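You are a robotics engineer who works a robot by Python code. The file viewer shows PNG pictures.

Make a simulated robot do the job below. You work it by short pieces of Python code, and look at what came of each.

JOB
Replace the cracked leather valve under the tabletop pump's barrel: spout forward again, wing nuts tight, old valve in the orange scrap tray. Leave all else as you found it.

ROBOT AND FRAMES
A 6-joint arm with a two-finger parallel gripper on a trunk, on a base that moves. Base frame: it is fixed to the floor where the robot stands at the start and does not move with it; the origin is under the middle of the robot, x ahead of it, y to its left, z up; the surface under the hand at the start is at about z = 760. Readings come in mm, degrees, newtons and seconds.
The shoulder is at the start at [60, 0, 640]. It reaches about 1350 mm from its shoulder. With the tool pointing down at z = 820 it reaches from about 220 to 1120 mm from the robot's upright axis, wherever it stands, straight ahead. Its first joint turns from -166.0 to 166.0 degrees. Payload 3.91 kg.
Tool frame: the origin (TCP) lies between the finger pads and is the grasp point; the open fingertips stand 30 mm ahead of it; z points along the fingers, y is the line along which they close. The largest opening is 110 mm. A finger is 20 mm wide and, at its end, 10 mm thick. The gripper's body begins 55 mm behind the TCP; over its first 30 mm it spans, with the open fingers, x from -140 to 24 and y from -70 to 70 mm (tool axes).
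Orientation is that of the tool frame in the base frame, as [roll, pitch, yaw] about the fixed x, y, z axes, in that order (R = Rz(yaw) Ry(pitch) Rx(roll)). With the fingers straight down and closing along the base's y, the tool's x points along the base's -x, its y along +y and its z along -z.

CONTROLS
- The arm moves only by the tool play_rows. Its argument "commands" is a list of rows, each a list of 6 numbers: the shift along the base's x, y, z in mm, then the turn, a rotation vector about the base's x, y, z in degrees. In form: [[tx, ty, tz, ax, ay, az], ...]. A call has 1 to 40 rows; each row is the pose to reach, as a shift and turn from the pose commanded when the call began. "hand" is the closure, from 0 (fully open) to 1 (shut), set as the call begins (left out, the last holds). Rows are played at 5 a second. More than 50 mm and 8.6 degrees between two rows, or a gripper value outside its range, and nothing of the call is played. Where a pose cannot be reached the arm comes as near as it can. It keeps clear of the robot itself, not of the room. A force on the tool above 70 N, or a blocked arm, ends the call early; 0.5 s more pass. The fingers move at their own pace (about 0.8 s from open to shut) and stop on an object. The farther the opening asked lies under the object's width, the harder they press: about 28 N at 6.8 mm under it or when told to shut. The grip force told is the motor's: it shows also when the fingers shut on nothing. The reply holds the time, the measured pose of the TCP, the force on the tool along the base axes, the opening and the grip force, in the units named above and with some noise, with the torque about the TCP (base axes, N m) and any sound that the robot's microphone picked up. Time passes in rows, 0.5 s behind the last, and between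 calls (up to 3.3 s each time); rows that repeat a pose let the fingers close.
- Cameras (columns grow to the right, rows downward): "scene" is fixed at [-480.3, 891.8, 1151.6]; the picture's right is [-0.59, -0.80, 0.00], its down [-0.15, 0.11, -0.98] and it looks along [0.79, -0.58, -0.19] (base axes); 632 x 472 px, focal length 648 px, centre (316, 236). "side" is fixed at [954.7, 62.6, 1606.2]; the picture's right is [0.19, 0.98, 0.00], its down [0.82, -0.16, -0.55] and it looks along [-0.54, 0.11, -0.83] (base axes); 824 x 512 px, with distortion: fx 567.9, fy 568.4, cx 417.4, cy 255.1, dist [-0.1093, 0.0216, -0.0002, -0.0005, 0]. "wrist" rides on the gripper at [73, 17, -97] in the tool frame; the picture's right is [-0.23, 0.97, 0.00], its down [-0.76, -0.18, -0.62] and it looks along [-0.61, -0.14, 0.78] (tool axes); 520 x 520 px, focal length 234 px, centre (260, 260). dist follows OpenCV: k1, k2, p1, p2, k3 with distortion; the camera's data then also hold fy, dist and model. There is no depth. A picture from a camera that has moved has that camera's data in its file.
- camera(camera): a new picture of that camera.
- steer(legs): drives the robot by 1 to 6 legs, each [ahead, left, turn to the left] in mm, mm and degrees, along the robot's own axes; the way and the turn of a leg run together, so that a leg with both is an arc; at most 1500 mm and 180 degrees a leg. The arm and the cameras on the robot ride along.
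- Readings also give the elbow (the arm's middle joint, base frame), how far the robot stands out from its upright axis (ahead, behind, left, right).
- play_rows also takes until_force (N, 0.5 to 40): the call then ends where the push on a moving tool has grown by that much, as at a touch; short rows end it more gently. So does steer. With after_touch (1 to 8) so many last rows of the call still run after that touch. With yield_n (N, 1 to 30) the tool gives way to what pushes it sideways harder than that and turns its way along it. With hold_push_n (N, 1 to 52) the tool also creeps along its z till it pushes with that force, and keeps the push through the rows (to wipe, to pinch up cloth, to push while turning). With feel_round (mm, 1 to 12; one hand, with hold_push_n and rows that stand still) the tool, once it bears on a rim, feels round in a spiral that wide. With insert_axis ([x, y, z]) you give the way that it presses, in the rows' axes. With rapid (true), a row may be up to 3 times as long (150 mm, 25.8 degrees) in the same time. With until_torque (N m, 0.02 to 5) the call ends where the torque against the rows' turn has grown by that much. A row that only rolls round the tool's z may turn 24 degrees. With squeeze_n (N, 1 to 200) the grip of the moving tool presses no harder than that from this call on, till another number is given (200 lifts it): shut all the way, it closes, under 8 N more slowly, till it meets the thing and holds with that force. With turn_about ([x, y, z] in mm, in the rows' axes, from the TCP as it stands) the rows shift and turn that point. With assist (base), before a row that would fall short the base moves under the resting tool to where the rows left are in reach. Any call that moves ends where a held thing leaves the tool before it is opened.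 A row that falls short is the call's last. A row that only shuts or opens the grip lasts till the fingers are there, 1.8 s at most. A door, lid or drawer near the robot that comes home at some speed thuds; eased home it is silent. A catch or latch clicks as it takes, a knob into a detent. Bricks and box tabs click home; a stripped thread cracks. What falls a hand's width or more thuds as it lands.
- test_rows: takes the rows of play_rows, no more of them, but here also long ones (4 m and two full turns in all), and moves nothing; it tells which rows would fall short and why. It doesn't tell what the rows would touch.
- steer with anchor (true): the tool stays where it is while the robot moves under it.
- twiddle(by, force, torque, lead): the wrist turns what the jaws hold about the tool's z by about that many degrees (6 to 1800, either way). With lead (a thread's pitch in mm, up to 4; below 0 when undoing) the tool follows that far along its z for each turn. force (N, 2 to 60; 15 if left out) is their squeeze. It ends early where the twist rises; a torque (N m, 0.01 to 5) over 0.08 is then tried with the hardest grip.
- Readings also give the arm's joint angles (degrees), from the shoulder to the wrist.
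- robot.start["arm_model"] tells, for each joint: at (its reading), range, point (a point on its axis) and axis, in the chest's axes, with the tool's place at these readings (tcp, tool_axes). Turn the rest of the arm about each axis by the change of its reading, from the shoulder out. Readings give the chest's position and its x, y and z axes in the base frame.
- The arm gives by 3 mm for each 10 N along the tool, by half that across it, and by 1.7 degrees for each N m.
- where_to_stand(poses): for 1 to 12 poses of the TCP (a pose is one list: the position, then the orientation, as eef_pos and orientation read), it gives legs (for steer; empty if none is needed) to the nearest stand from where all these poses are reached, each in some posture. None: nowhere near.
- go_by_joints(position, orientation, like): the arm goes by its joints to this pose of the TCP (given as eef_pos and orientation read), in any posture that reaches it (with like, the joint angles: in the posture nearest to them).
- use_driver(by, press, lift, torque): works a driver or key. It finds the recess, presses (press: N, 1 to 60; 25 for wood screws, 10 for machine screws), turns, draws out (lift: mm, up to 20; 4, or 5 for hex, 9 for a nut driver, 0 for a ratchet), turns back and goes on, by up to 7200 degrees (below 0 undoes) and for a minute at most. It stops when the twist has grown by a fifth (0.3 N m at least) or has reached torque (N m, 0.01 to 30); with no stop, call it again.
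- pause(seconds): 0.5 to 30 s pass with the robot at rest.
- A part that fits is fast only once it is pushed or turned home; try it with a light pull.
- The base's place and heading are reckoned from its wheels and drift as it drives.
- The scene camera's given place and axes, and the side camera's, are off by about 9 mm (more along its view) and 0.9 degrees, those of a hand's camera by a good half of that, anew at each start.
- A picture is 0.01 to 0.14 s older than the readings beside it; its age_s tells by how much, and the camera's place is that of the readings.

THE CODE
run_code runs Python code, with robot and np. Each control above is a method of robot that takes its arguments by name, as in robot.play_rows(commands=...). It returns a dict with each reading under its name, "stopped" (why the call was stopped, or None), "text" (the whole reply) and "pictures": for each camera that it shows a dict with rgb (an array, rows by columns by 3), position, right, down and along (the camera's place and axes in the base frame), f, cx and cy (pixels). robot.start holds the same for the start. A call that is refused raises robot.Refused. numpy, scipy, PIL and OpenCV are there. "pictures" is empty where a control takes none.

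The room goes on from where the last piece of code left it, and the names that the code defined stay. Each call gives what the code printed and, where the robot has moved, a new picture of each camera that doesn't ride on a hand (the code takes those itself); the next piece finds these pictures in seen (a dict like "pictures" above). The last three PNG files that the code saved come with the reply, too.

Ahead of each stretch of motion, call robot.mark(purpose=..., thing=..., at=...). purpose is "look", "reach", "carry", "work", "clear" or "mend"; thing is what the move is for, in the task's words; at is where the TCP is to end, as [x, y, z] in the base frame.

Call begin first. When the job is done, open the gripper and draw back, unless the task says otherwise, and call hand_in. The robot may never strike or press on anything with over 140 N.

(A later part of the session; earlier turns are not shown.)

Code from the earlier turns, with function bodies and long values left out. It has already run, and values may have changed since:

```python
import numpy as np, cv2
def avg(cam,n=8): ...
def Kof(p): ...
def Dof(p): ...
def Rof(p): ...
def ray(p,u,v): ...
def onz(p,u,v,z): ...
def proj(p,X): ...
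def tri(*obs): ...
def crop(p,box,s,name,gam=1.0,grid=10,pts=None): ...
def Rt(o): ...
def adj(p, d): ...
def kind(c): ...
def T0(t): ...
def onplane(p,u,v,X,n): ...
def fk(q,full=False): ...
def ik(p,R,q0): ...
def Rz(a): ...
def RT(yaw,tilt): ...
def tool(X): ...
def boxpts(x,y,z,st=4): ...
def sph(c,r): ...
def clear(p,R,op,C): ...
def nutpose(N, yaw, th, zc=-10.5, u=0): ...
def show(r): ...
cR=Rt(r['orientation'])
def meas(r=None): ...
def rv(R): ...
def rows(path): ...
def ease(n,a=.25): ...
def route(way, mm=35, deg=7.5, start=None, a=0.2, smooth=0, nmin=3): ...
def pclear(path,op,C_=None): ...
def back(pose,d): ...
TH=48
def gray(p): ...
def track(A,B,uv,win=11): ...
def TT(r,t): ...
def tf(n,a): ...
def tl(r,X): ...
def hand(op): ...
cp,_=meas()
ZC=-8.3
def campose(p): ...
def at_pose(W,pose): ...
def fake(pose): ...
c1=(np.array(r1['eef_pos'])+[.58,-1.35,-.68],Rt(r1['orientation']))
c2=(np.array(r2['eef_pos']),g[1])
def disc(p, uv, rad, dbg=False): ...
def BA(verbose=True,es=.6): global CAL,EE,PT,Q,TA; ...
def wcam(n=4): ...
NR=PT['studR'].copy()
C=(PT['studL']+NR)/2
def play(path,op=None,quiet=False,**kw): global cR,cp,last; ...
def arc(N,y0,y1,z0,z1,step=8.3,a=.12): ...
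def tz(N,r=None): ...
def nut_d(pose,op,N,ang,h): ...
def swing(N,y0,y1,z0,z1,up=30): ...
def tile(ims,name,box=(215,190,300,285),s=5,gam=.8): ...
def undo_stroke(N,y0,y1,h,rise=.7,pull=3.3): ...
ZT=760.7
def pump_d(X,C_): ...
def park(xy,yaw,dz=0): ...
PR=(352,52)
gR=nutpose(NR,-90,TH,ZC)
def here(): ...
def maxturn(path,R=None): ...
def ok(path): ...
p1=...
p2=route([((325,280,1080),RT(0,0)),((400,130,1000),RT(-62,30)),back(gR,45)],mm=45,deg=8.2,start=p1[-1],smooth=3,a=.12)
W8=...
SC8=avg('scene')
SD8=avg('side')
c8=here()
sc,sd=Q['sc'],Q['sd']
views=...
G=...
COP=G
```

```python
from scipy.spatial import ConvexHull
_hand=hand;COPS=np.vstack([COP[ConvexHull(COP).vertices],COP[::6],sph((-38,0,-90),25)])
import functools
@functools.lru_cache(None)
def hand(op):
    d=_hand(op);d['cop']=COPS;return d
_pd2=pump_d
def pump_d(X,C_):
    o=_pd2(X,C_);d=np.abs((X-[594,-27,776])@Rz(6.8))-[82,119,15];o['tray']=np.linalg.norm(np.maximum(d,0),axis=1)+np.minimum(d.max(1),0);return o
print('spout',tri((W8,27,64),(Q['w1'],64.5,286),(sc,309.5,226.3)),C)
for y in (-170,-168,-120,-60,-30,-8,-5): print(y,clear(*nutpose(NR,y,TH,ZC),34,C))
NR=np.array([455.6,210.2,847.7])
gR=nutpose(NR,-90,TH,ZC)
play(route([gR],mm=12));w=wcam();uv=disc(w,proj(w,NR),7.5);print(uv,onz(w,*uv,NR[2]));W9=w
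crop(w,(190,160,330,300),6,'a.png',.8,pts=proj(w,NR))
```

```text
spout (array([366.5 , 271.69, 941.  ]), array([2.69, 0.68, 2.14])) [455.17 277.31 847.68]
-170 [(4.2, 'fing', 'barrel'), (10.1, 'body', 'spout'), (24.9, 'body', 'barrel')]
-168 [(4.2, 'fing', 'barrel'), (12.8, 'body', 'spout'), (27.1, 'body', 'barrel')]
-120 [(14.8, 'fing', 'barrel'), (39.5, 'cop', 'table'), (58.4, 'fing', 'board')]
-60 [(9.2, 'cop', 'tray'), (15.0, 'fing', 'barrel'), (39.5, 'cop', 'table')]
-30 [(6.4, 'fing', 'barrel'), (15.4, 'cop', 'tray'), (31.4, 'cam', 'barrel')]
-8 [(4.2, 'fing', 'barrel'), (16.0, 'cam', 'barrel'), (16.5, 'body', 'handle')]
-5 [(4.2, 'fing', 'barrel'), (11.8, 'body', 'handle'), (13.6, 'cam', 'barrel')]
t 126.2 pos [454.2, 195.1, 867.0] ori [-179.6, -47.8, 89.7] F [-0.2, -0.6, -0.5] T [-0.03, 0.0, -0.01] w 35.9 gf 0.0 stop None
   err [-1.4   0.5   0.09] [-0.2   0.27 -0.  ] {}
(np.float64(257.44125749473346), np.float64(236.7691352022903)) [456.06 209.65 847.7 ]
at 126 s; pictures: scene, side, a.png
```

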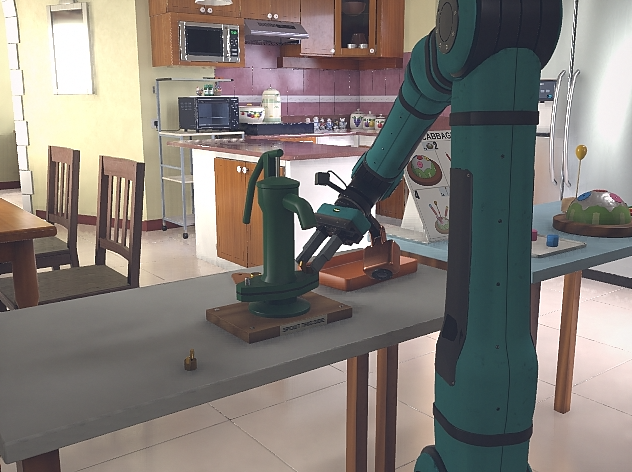

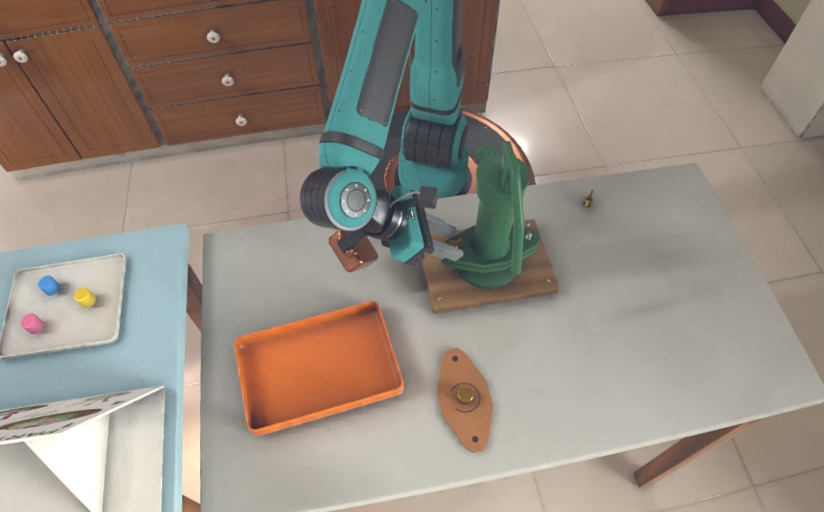

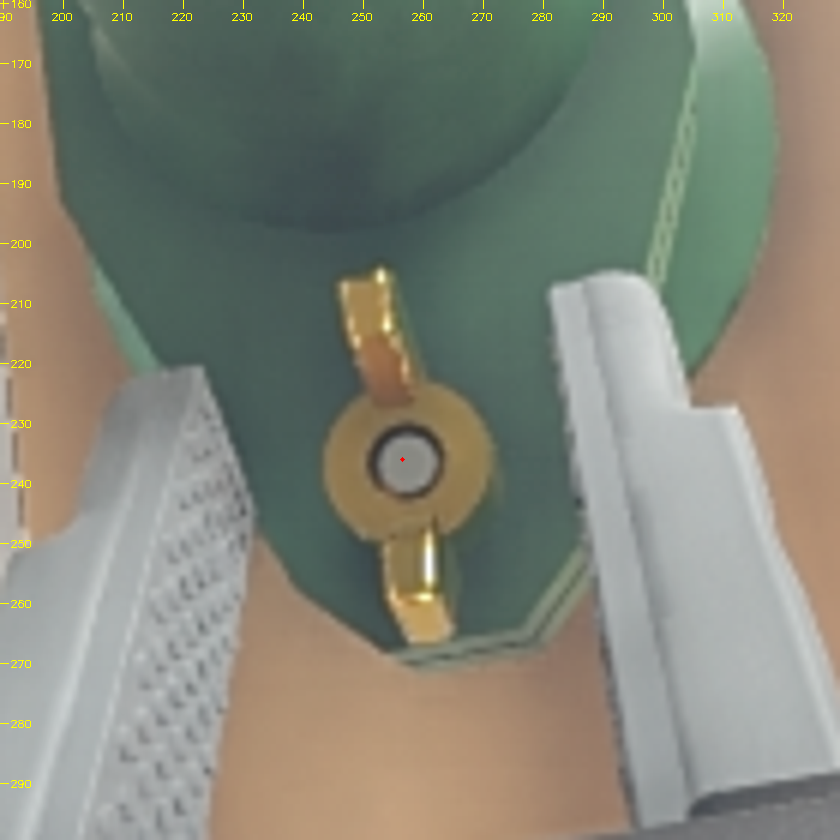

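```python
NR=np.array([455.8,210.2,847.7])
robot.mark(purpose='work',thing='right wing nut',at=nutpose(NR,-5,TH,ZC)[0].tolist())
r=play([here()]+arc(NR,-90,-5,ZC,ZC+.5,7.5,.25),op=0);print(tz(NR));wa=wcam()
if not r['stopped'] and np.linalg.norm(r['contact_force'])<14 and r['grip_width']<17.5:
    path=swing(NR,-5,-168,ZC+.5,ZC+.3);print(pclear(path,32),min(nut_d(q,32,NR,-7,.3) for q in path))
    if ok(path): play(path,op=32)
wb=wcam();uv=disc(wb,proj(wb,NR),7.5);print(uv,onz(wb,*uv,NR[2]))
tile([wa,wb],'a.png',s=6);crop(avg('side'),(400,90,550,290),5,'c.png',.7)
```

```text
t 130.1 pos [468.8, 209.0, 868.7] ori [-179.7, -47.8, 175.0] F [0.8, -2.7, -0.1] T [-0.03, -0.05, 0.0] w 16.8 gf 28.0 stop None
   err [-2.54  0.16  1.29] [-0.22 -0.18  0.22] {}
-0.041
(6.9, 'fing', 'barrel', 23) 5.9191032654784195
t 136.4 pos [437.7, 208.2, 869.9] ori [-179.6, -48.1, 11.7] F [-0.1, -0.6, -0.1] T [0.0, -0.01, 0.01] w 31.9 gf 0.0 stop None
   err [-2.84  1.24  2.69] [ 0.28 -0.04 -0.  ] {}
(np.float64(257.19901800327335), np.float64(236.02585924713583)) [455.91 209.87 847.7 ]
at 136 s; pictures: scene, side, a.png, c.png
```

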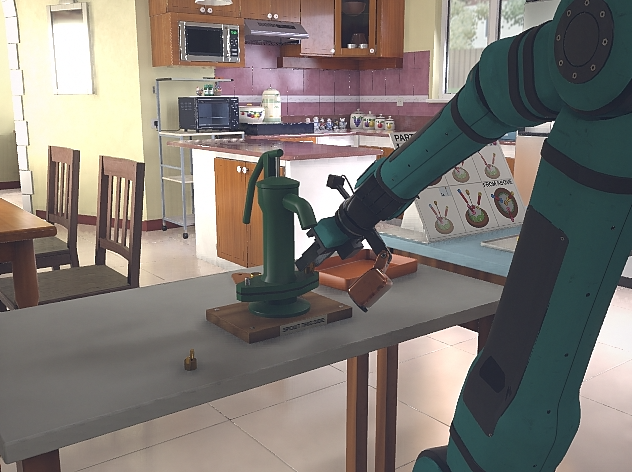

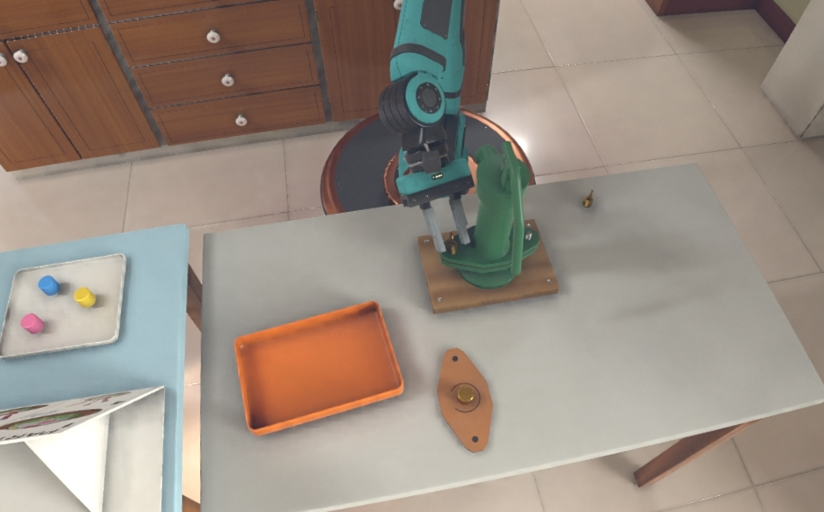

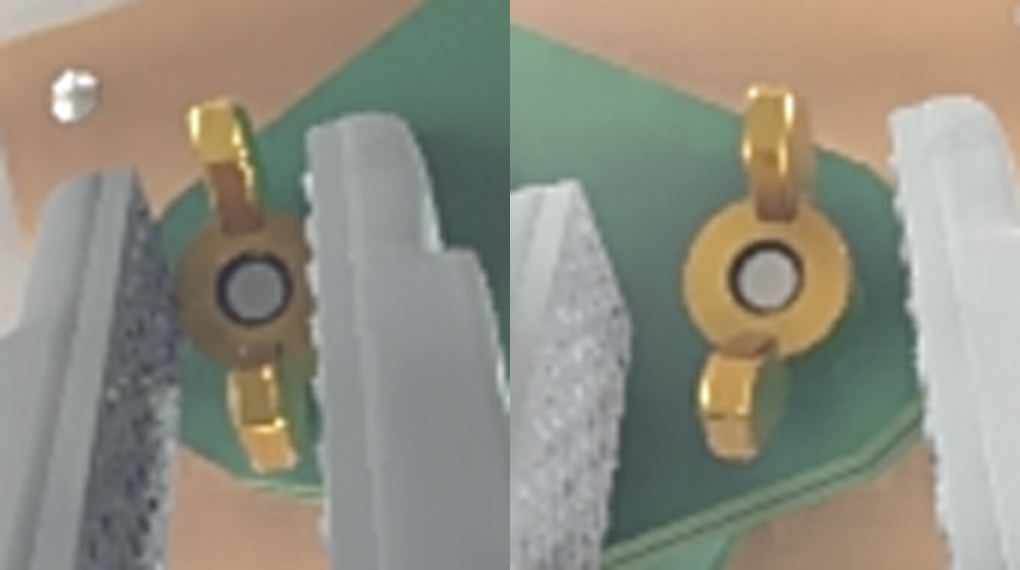

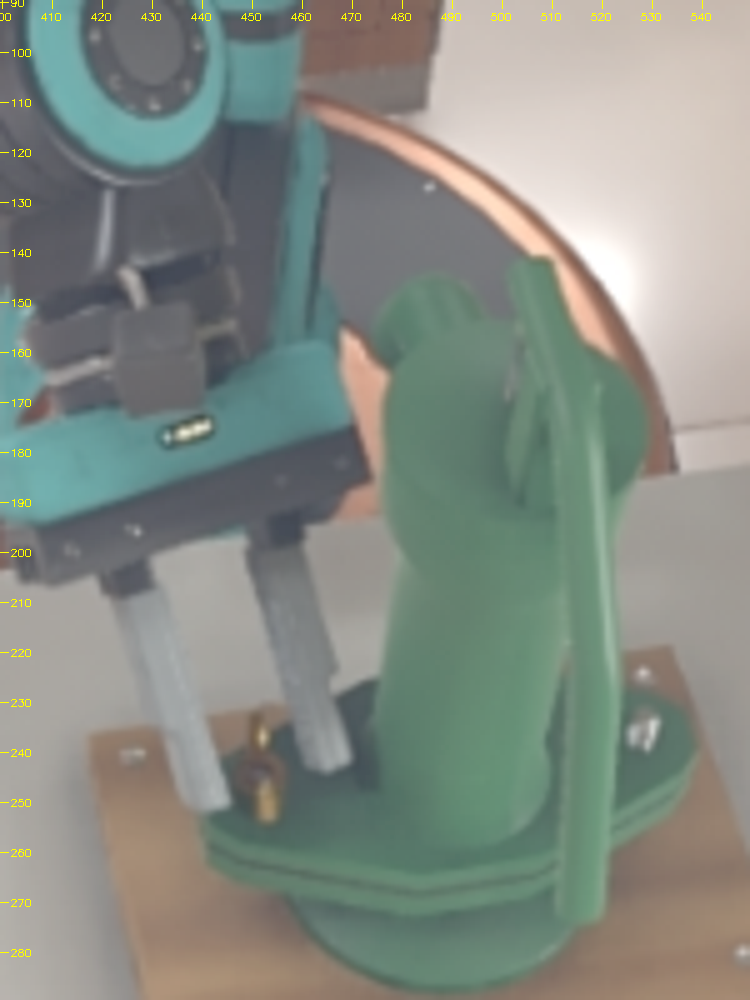

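```python
NR=np.array([455.9,209.9,847.7])
h=.3;nst=1;ims=[];y0=-168
while nst<9:
    r=undo_stroke(NR,y0,-4,h,.62,3 if nst>=6 else 0) if nst>=6 else play([here()]+arc(NR,y0,-4,ZC+h,ZC+h+.7),op=0)
    ims.append(wcam());h+=.6;nst+=1
    if r['stopped'] or not 15.2<r['grip_width']<17.4 or np.linalg.norm(r['contact_force'])>16: print('odd');break
    if nst>=7 and r['contact_force'][2]>-3 or nst==9: break
    y0=-169
    r=play(swing(NR,-4,y0,ZC+h+(2 if nst>=7 else 0),ZC+h),op=34,quiet=True)
    if r['stopped'] or np.linalg.norm(r['contact_force'])>4: show(r);break
print(nst,h)
tile(ims,'a.png',s=4);crop(avg('scene'),(285,235,335,285),12,'b.png',.6)
```

```text
t 141.6 pos [470.7, 210.2, 871.0] ori [179.7, -47.8, 175.8] F [4.9, 1.2, 1.2] T [0.0, -0.11, -0.07] w 16.0 gf 27.7 stop None
   err [-0.77  1.39  3.09] [ 0.19 -0.21 -0.42] {}
t 152.8 pos [470.8, 209.7, 870.3] ori [-180.0, -47.9, 175.8] F [2.5, 1.6, 2.3] T [0.01, -0.09, -0.07] w 15.7 gf 28.0 stop None
   err [-0.67  0.89  1.79] [-0.01 -0.1  -0.2 ] {}
t 163.8 pos [469.6, 209.1, 871.5] ori [-179.9, -47.9, 175.7] F [-1.8, 3.5, -0.2] T [-0.01, -0.05, -0.08] w 16.1 gf 28.1 stop None
   err [-1.87  0.29  2.39] [-0.07 -0.09 -0.23] {}
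t 174.6 pos [470.3, 209.3, 873.5] ori [-180.0, -48.3, 175.6] F [-0.4, 1.4, 5.1] T [0.04, 0.1, -0.06] w 15.9 gf 27.6 stop None
   err [-1.17  0.49  3.79] [ 0.02  0.3  -0.4 ] {}
t 185.9 pos [470.9, 211.3, 872.8] ori [-179.7, -48.1, 175.8] F [1.7, -0.9, -0.2] T [0.03, -0.07, -0.04] w 16.1 gf 28.0 stop None
   err [-0.57  2.49  2.49] [-0.19  0.11  0.02] {}
t 196.8 pos [469.7, 210.3, 875.0] ori [-179.9, -47.9, 175.8] F [1.6, -0.2, -8.2] T [0.03, -0.06, 0.01] w 15.7 gf 27.3 stop None
   err [-1.77  1.49  1.17] [-0.07 -0.09 -0.13] {}
   tz 0.009 dz 1.8
t 208.5 pos [471.6, 210.5, 874.8] ori [180.0, -47.8, 176.0] F [4.5, 2.4, -9.6] T [0.07, -0.16, -0.03] w 16.0 gf 27.8 stop None
   err [0.13 1.69 0.37] [-0.01 -0.2  -0.  ] {}
   tz 0.012 dz 1.9
t 220.4 pos [470.2, 210.3, 878.3] ori [180.0, -48.2, 176.0] F [-0.2, 0.0, -0.3] T [-0.01, -0.02, 0.0] w 16.2 gf 28.2 stop None
   err [-1.27  1.49  3.27] [ 0.01  0.2  -0.  ] {}
   tz -0.0 dz 5.1
9 5.1
at 220 s; pictures: scene, side, a.png, b.png
```

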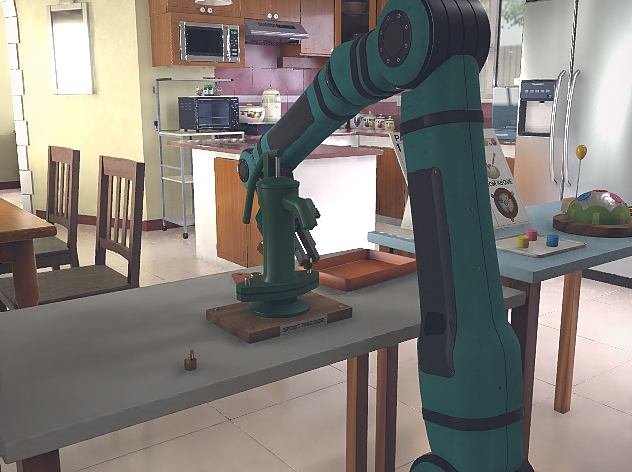

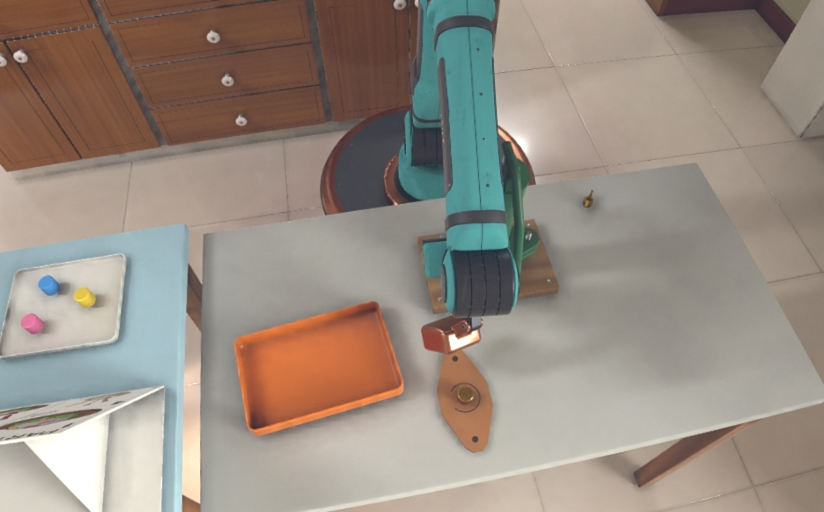

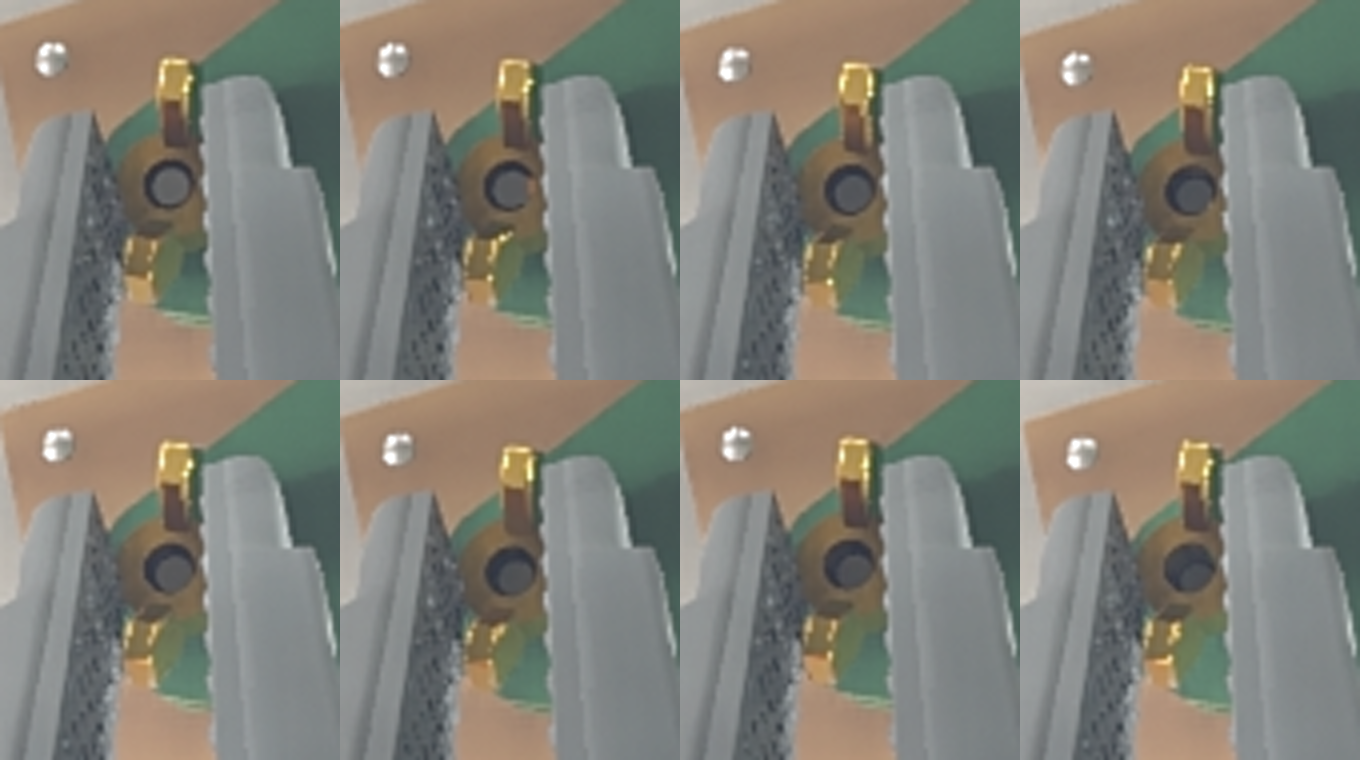

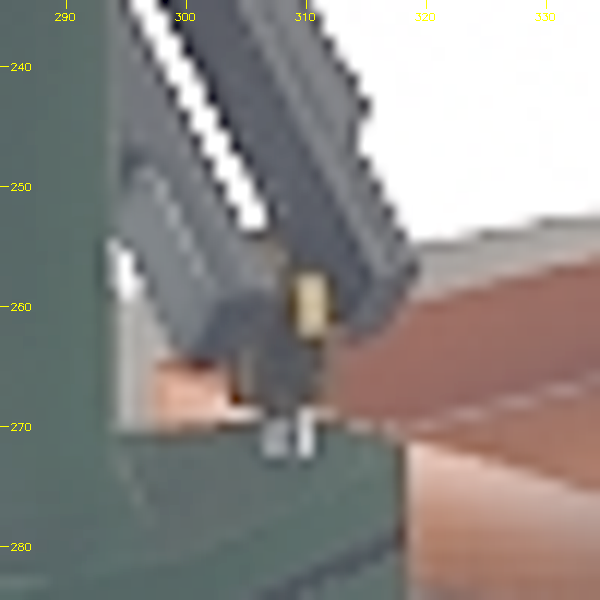

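```python
wfreeR=ims[-1]
p1=[nutpose(NR,-4,TH,ZC+z) for z in (11,16)]
p1+=route([nutpose(NR+[0,-4,0],-8,TH,ZC+34),nutpose(NR+[-20,-60,0],-70,TH,ZC+40),park((365,75),-140,85),park(PR,-162,45),park(PR,-162,8)],mm=22,deg=8.2,smooth=1,start=p1[-1],a=.1)+[park(PR,-162,z) for z in (3.5,1,0)]
print(len(p1),[clear(*x,16,C)[0] for x in p1],maxturn(p1))
if pclear(p1[:-4],16)[0]>8 and ok(p1):
    robot.mark(purpose='carry',thing='right wing nut',at=p1[-1][0].tolist())
    play(p1);wa=wcam();tile([wfreeR,wa],'a.png')
```

```text
28 [(11.8, 'body', 'handle'), (11.6, 'body', 'handle'), (15.4, 'body', 'handle'), (23.7, 'body', 'barrel'), (31.1, 'fing', 'barrel'), (37.3, 'fing', 'barrel'), (44.0, 'fing', 'barrel'), (46.6, 'cop', 'tray'), (47.4, 'cop', 'tray'), (48.7, 'cop', 'tray'), (55.5, 'cop', 'tray'), (70.9, 'cop', 'tray'), (73.1, 'cop', 'table'), (69.5, 'cop', 'table'), (65.9, 'cop', 'table'), (62.3, 'cop', 'table'), (58.6, 'cop', 'table'), (55.5, 'cop', 'table'), (56.2, 'cop', 'table'), (59.1, 'cop', 'table'), (60.3, 'cop', 'table'), (54.3, 'fing', 'table'), (35.8, 'fing', 'table'), (18.8, 'fing', 'table'), (10.7, 'fing', 'table'), (6.2, 'fing', 'table'), (3.7, 'fing', 'table'), (2.7, 'fing', 'table')] 158.0
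t 226.3 pos [337.4, 49.9, 794.8] ori [179.9, -47.9, 18.4] F [-0.2, 0.2, 0.8] T [0.0, 0.01, 0.02] w 16.2 gf 28.0 stop None
   err [0.24 2.72 3.89] [-0.09  0.07  0.33] {}
at 226 s; pictures: scene, side, a.png
```

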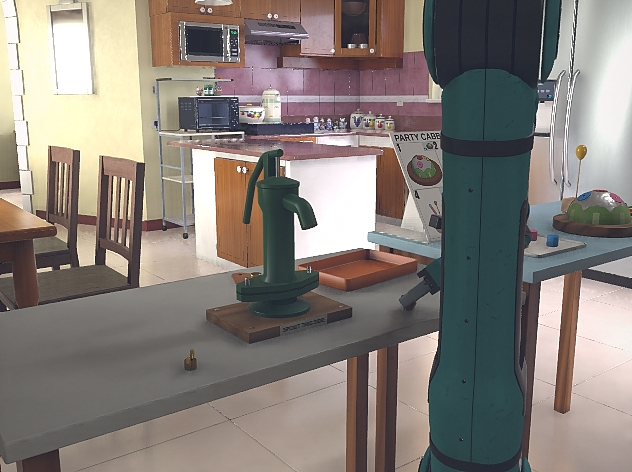

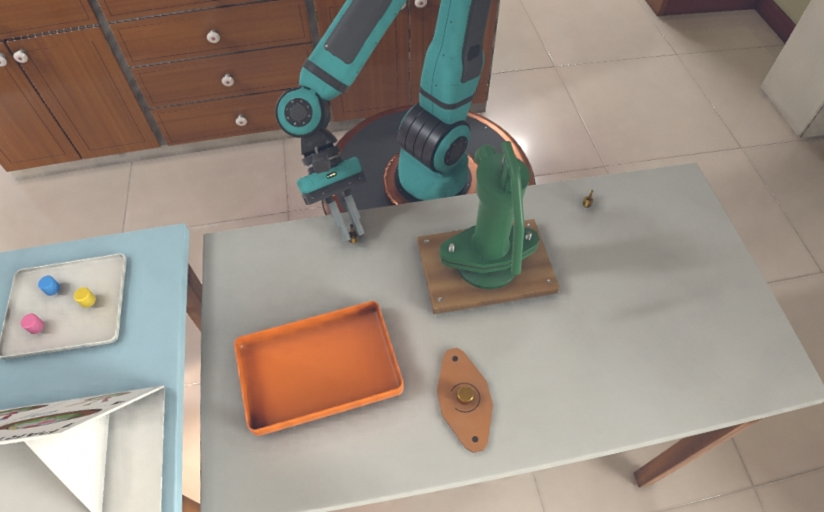

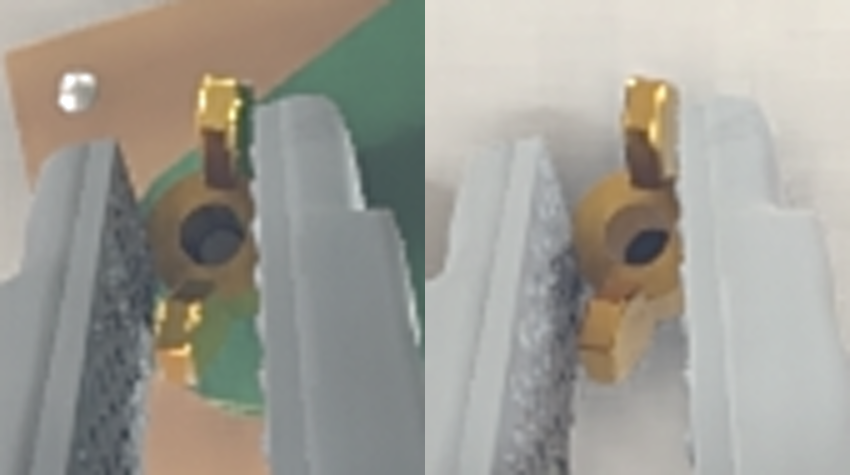

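```python
CB=np.array([455.6,275.8,847.7]);TB=58
def barpose(xy,dz=0,yaw=-90):
    R=RT(yaw,TB);return np.array([xy[0],xy[1],935+dz])-17*R[:,2],R
gB=barpose(CB)
def clearall(p,R,op,C_):
    return sorted((round(float(d.min()),1),k,n) for k,v in hand(op).items() for n,d in pump_d(p+v@R.T,C_).items())[:7]
print(clearall(*gB,56,CB));print(clearall(*gB,86,CB))
pre=(gB[0]+[0,-60,12],gB[1])
p1=[here(),(cp-4*RT(-162,20)[:,2],cR.copy())]
p1+=route([(cp-45*RT(-162,20)[:,2],cR)],mm=20,start=p1[-1])
p2=route([((385,105,920),RT(-125,53)),pre],mm=35,deg=8,start=p1[-1],smooth=2)
print(len(p2),pclear(p2,86,CB))
if pclear(p2,86,CB)[0]>15 and ok(p1+p2):
    robot.mark(purpose='clear',thing='right wing nut',at=p1[-1][0].tolist())
    play(p1,op=86);WPR=wcam()
    robot.mark(purpose='reach',thing="pump's barrel",at=gB[0].tolist())
    play(p2);W10=wcam();tile([WPR],'a.png',(200,170,320,290))
    crop(W10,(0,0,520,520),2,'b.png',grid=20,pts=proj(W10,[NR]+[[CB[0]+27.5*np.cos(a),CB[1]+27.5*np.sin(a),935] for a in np.linspace(0,6.28,40)]))
```

```text
[(0.0, 'fing', 'barrel'), (11.5, 'fing', 'spout'), (12.3, 'body', 'barrel'), (36.4, 'body', 'spout'), (43.8, 'cam', 'handle'), (45.1, 'fing', 'handle'), (46.3, 'body', 'handle')]
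[(8.8, 'fing', 'spout'), (11.3, 'fing', 'barrel'), (12.3, 'body', 'barrel'), (31.2, 'fing', 'handle'), (36.4, 'body', 'spout'), (43.8, 'cam', 'handle'), (46.3, 'body', 'handle')]
11 (29.3, 'fing', 'barrel', 10)
t 228.2 pos [320.6, 43.2, 834.7] ori [179.8, -47.7, 18.2] F [-0.3, 0.0, 0.4] T [-0.02, 0.01, 0.03] w 85.8 gf 0.0 stop None
   err [-1.92  0.78  1.51] [-0.22  0.24  0.05] {}
t 231.0 pos [453.8, 201.4, 958.4] ori [-179.9, -57.9, 89.8] F [0.6, -0.1, -0.6] T [-0.02, -0.01, 0.01] w 85.8 gf 0.2 stop None
   err [-1.8   0.02  2.39] [-0.1   0.05 -0.12] {}
at 231 s; pictures: scene, side, a.png, b.png
```

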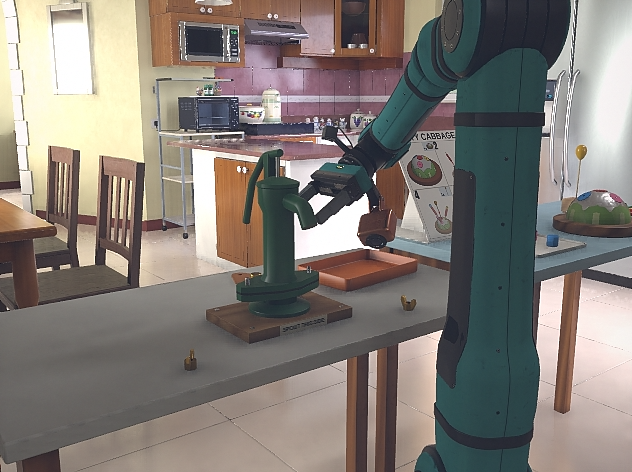

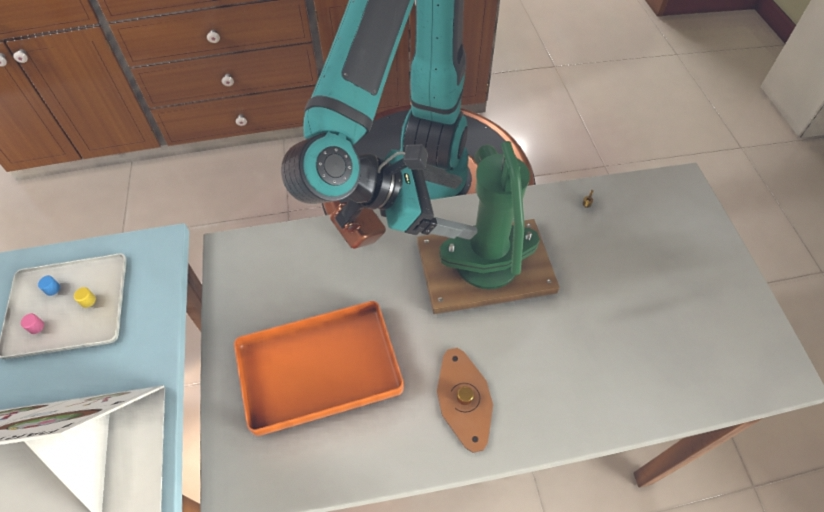

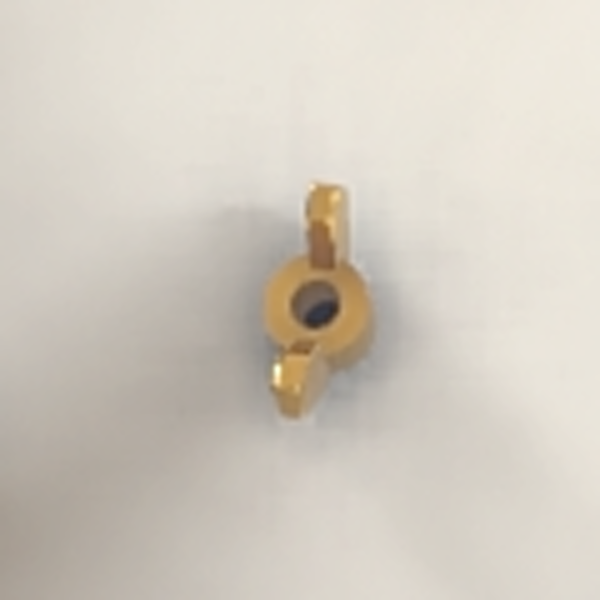

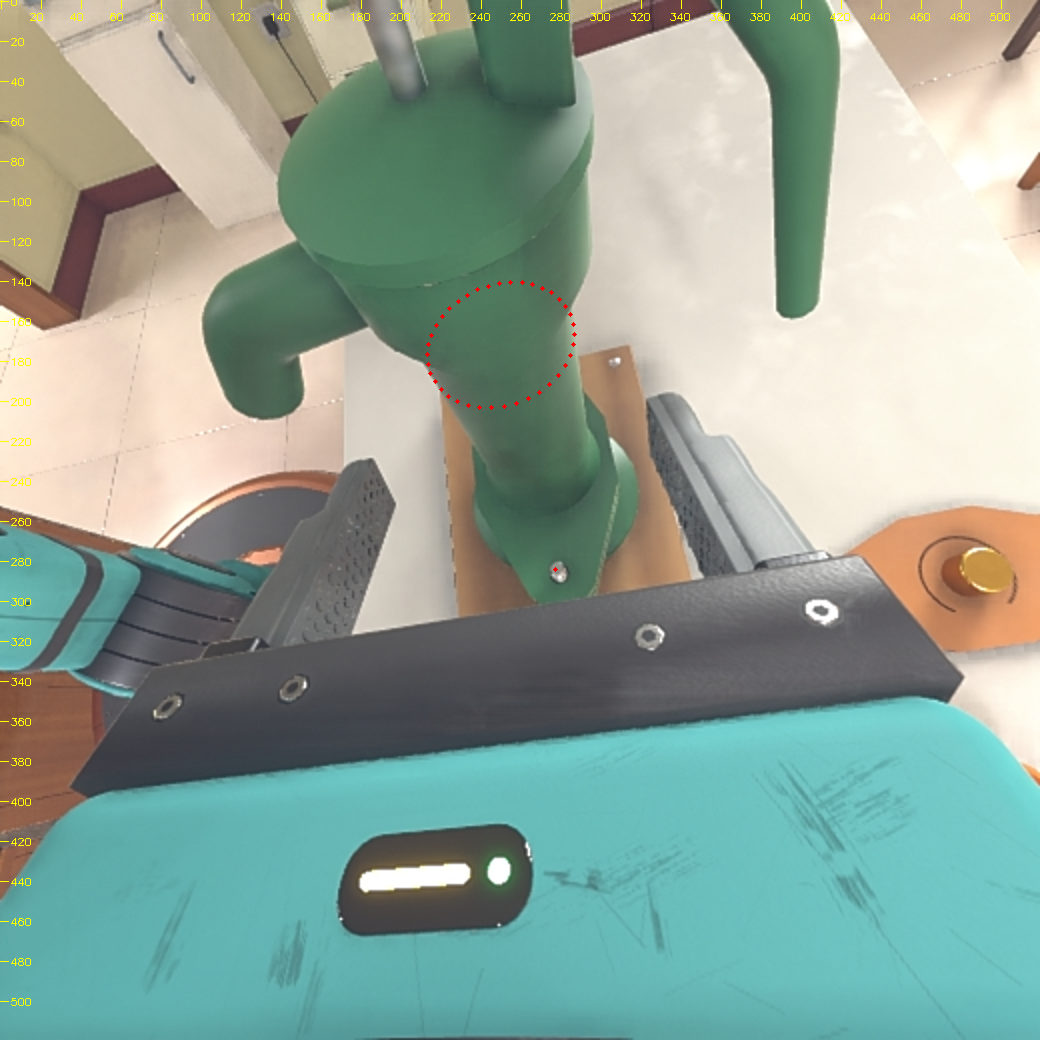

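```python
SC10=avg('scene');SD10=avg('side')
crop(W10,(255,260,305,310),14,'c.png',.7,pts=proj(W10,[NR,NR-[0,0,11]]))
CB=np.array([456.0,275.8,847.7]);gB=barpose(CB)
r=play(route([gB],mm=16),op=78)
if np.linalg.norm(r['contact_force'])<3:
    WB0=wcam();SDB0=avg('side');SCB0=avg('scene')
    r=play([here()]*2,op=0);WB1=wcam();SDB1=avg('side');SCB1=avg('scene')
    crop(WB1,(0,0,520,520),2,'a.png',grid=20);tile([SD10,SDB1],'b.png',(430,130,550,290),5)
```

```text
t 232.5 pos [454.0, 263.2, 946.0] ori [-179.7, -58.0, 89.7] F [0.0, 0.1, 0.3] T [-0.02, -0.01, 0.03] w 77.8 gf 0.0 stop None
   err [-2.    1.82  1.99] [ 0.    0.16 -0.05] {}
t 233.3 pos [454.1, 263.3, 946.0] ori [-179.7, -58.0, 89.7] F [-0.6, -1.5, -0.5] T [-0.02, -0.01, -0.02] w 55.8 gf 28.1 stop None
   err [-1.9   1.92  1.99] [ 0.    0.16 -0.05] {'mean force': [0.03, -0.24, 0.37]}
at 233 s; pictures: scene, side, c.png, a.png, b.png
```

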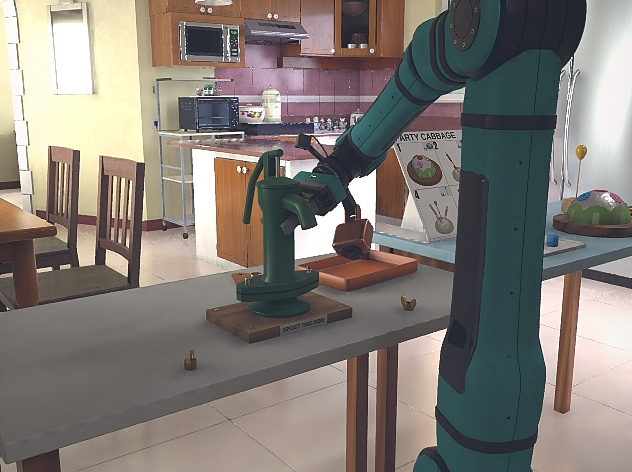

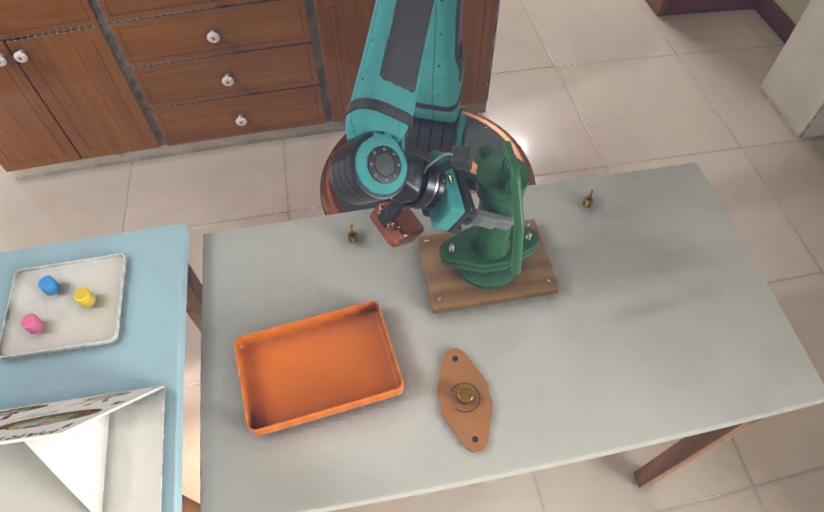

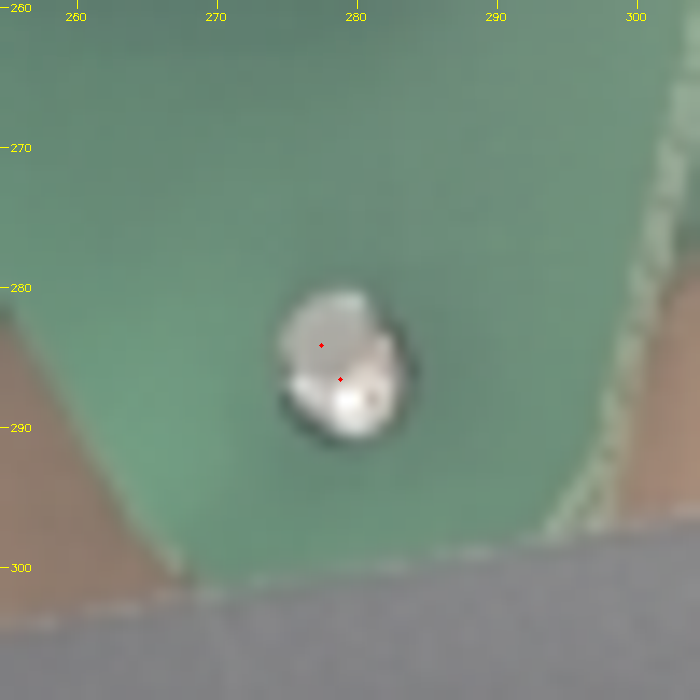

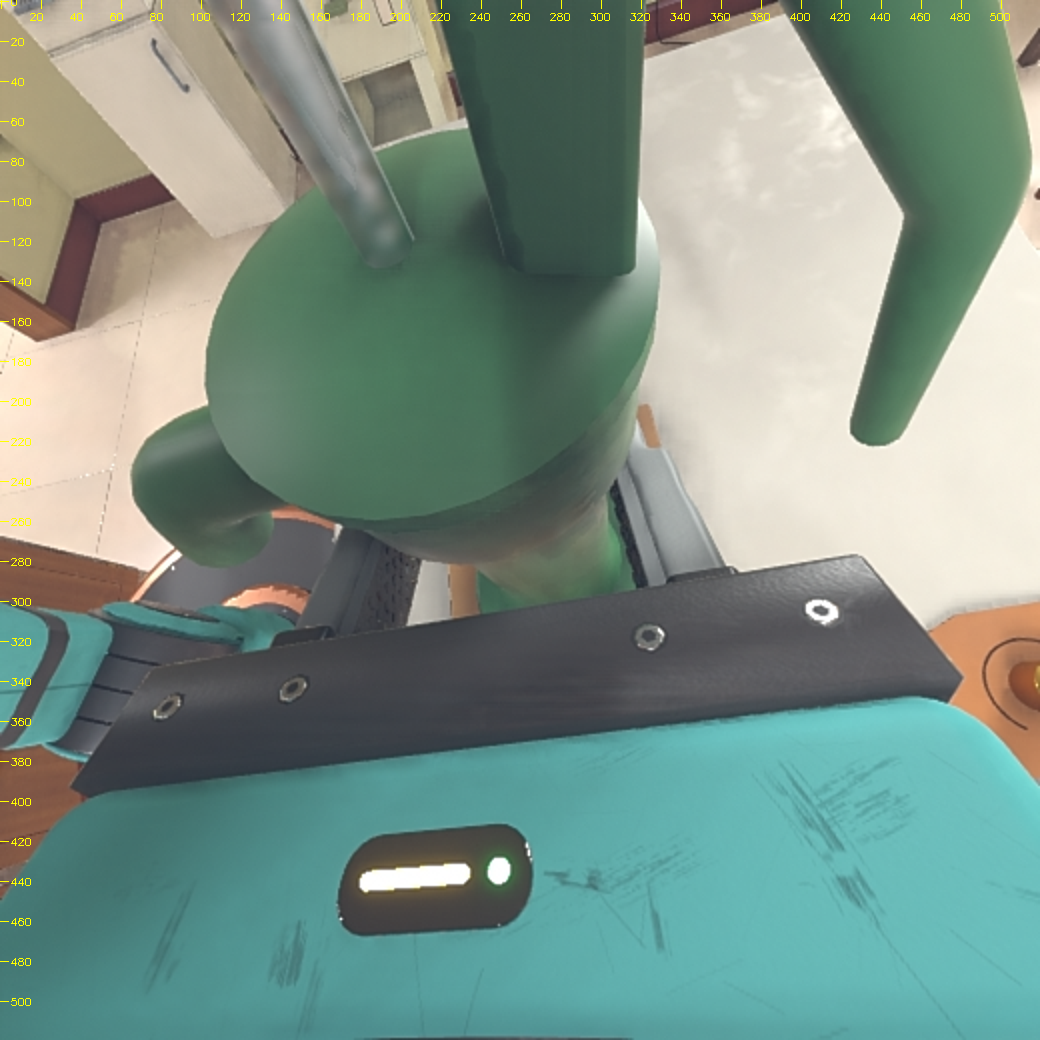

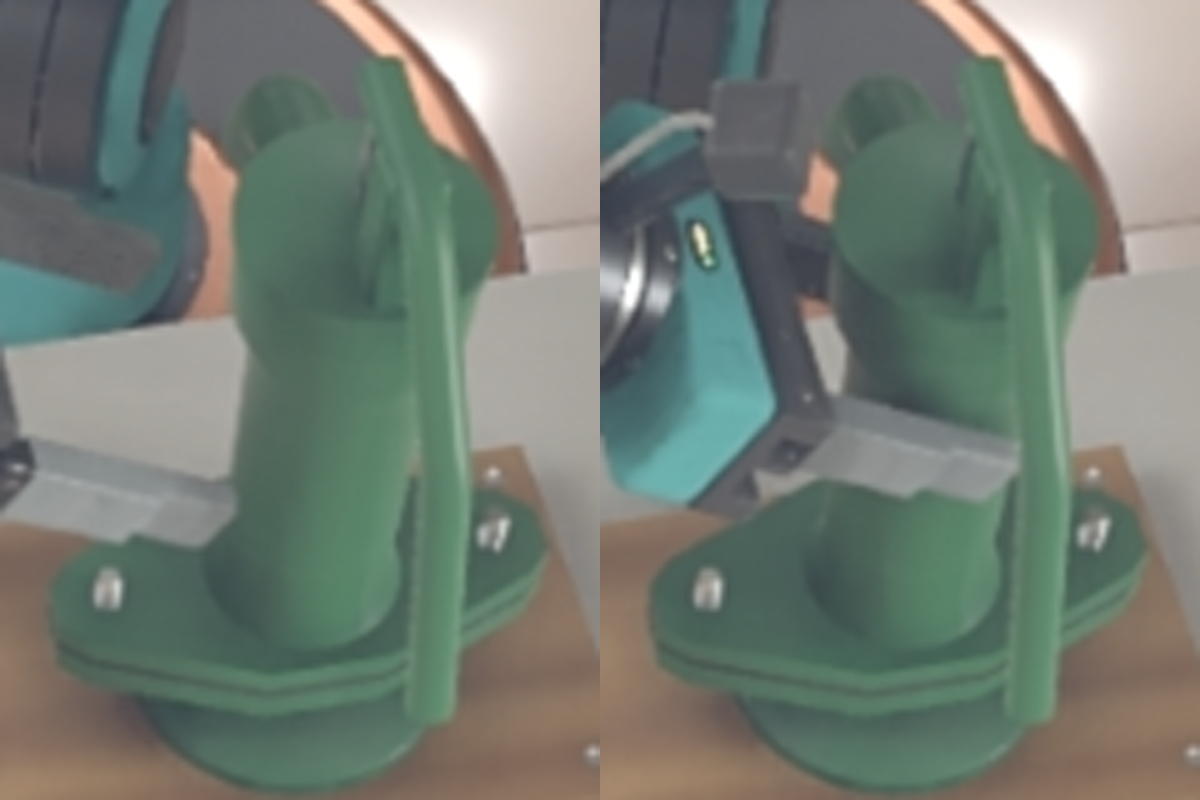

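```python
PB=(600,580)
robot.mark(purpose='carry',thing="pump's barrel",at=barpose(PB,-65)[0].tolist())
r=play([barpose(CB,z) for z in (1.5,4,7,11,16,21,26,30)]);WB2=wcam();SDB2=avg('side');SCB2=avg('scene')
tile([SCB1,SCB2],'a.png',(225,125,335,320),5,.6);tile([SDB1,SDB2],'b.png',(430,120,550,290),5);tile([WB1,WB2],'c.png',(0,0,520,330),1)
```

```text
t 235.4 pos [453.3, 261.8, 975.6] ori [-179.6, -57.8, 89.6] F [0.3, -0.3, -17.2] T [-0.23, -0.01, 0.01] w 55.8 gf 27.7 stop None
   err [-2.7   0.42  1.59] [-0.2   0.21 -0.06] {}
at 235 s; pictures: scene, side, a.png, b.png, c.png
```

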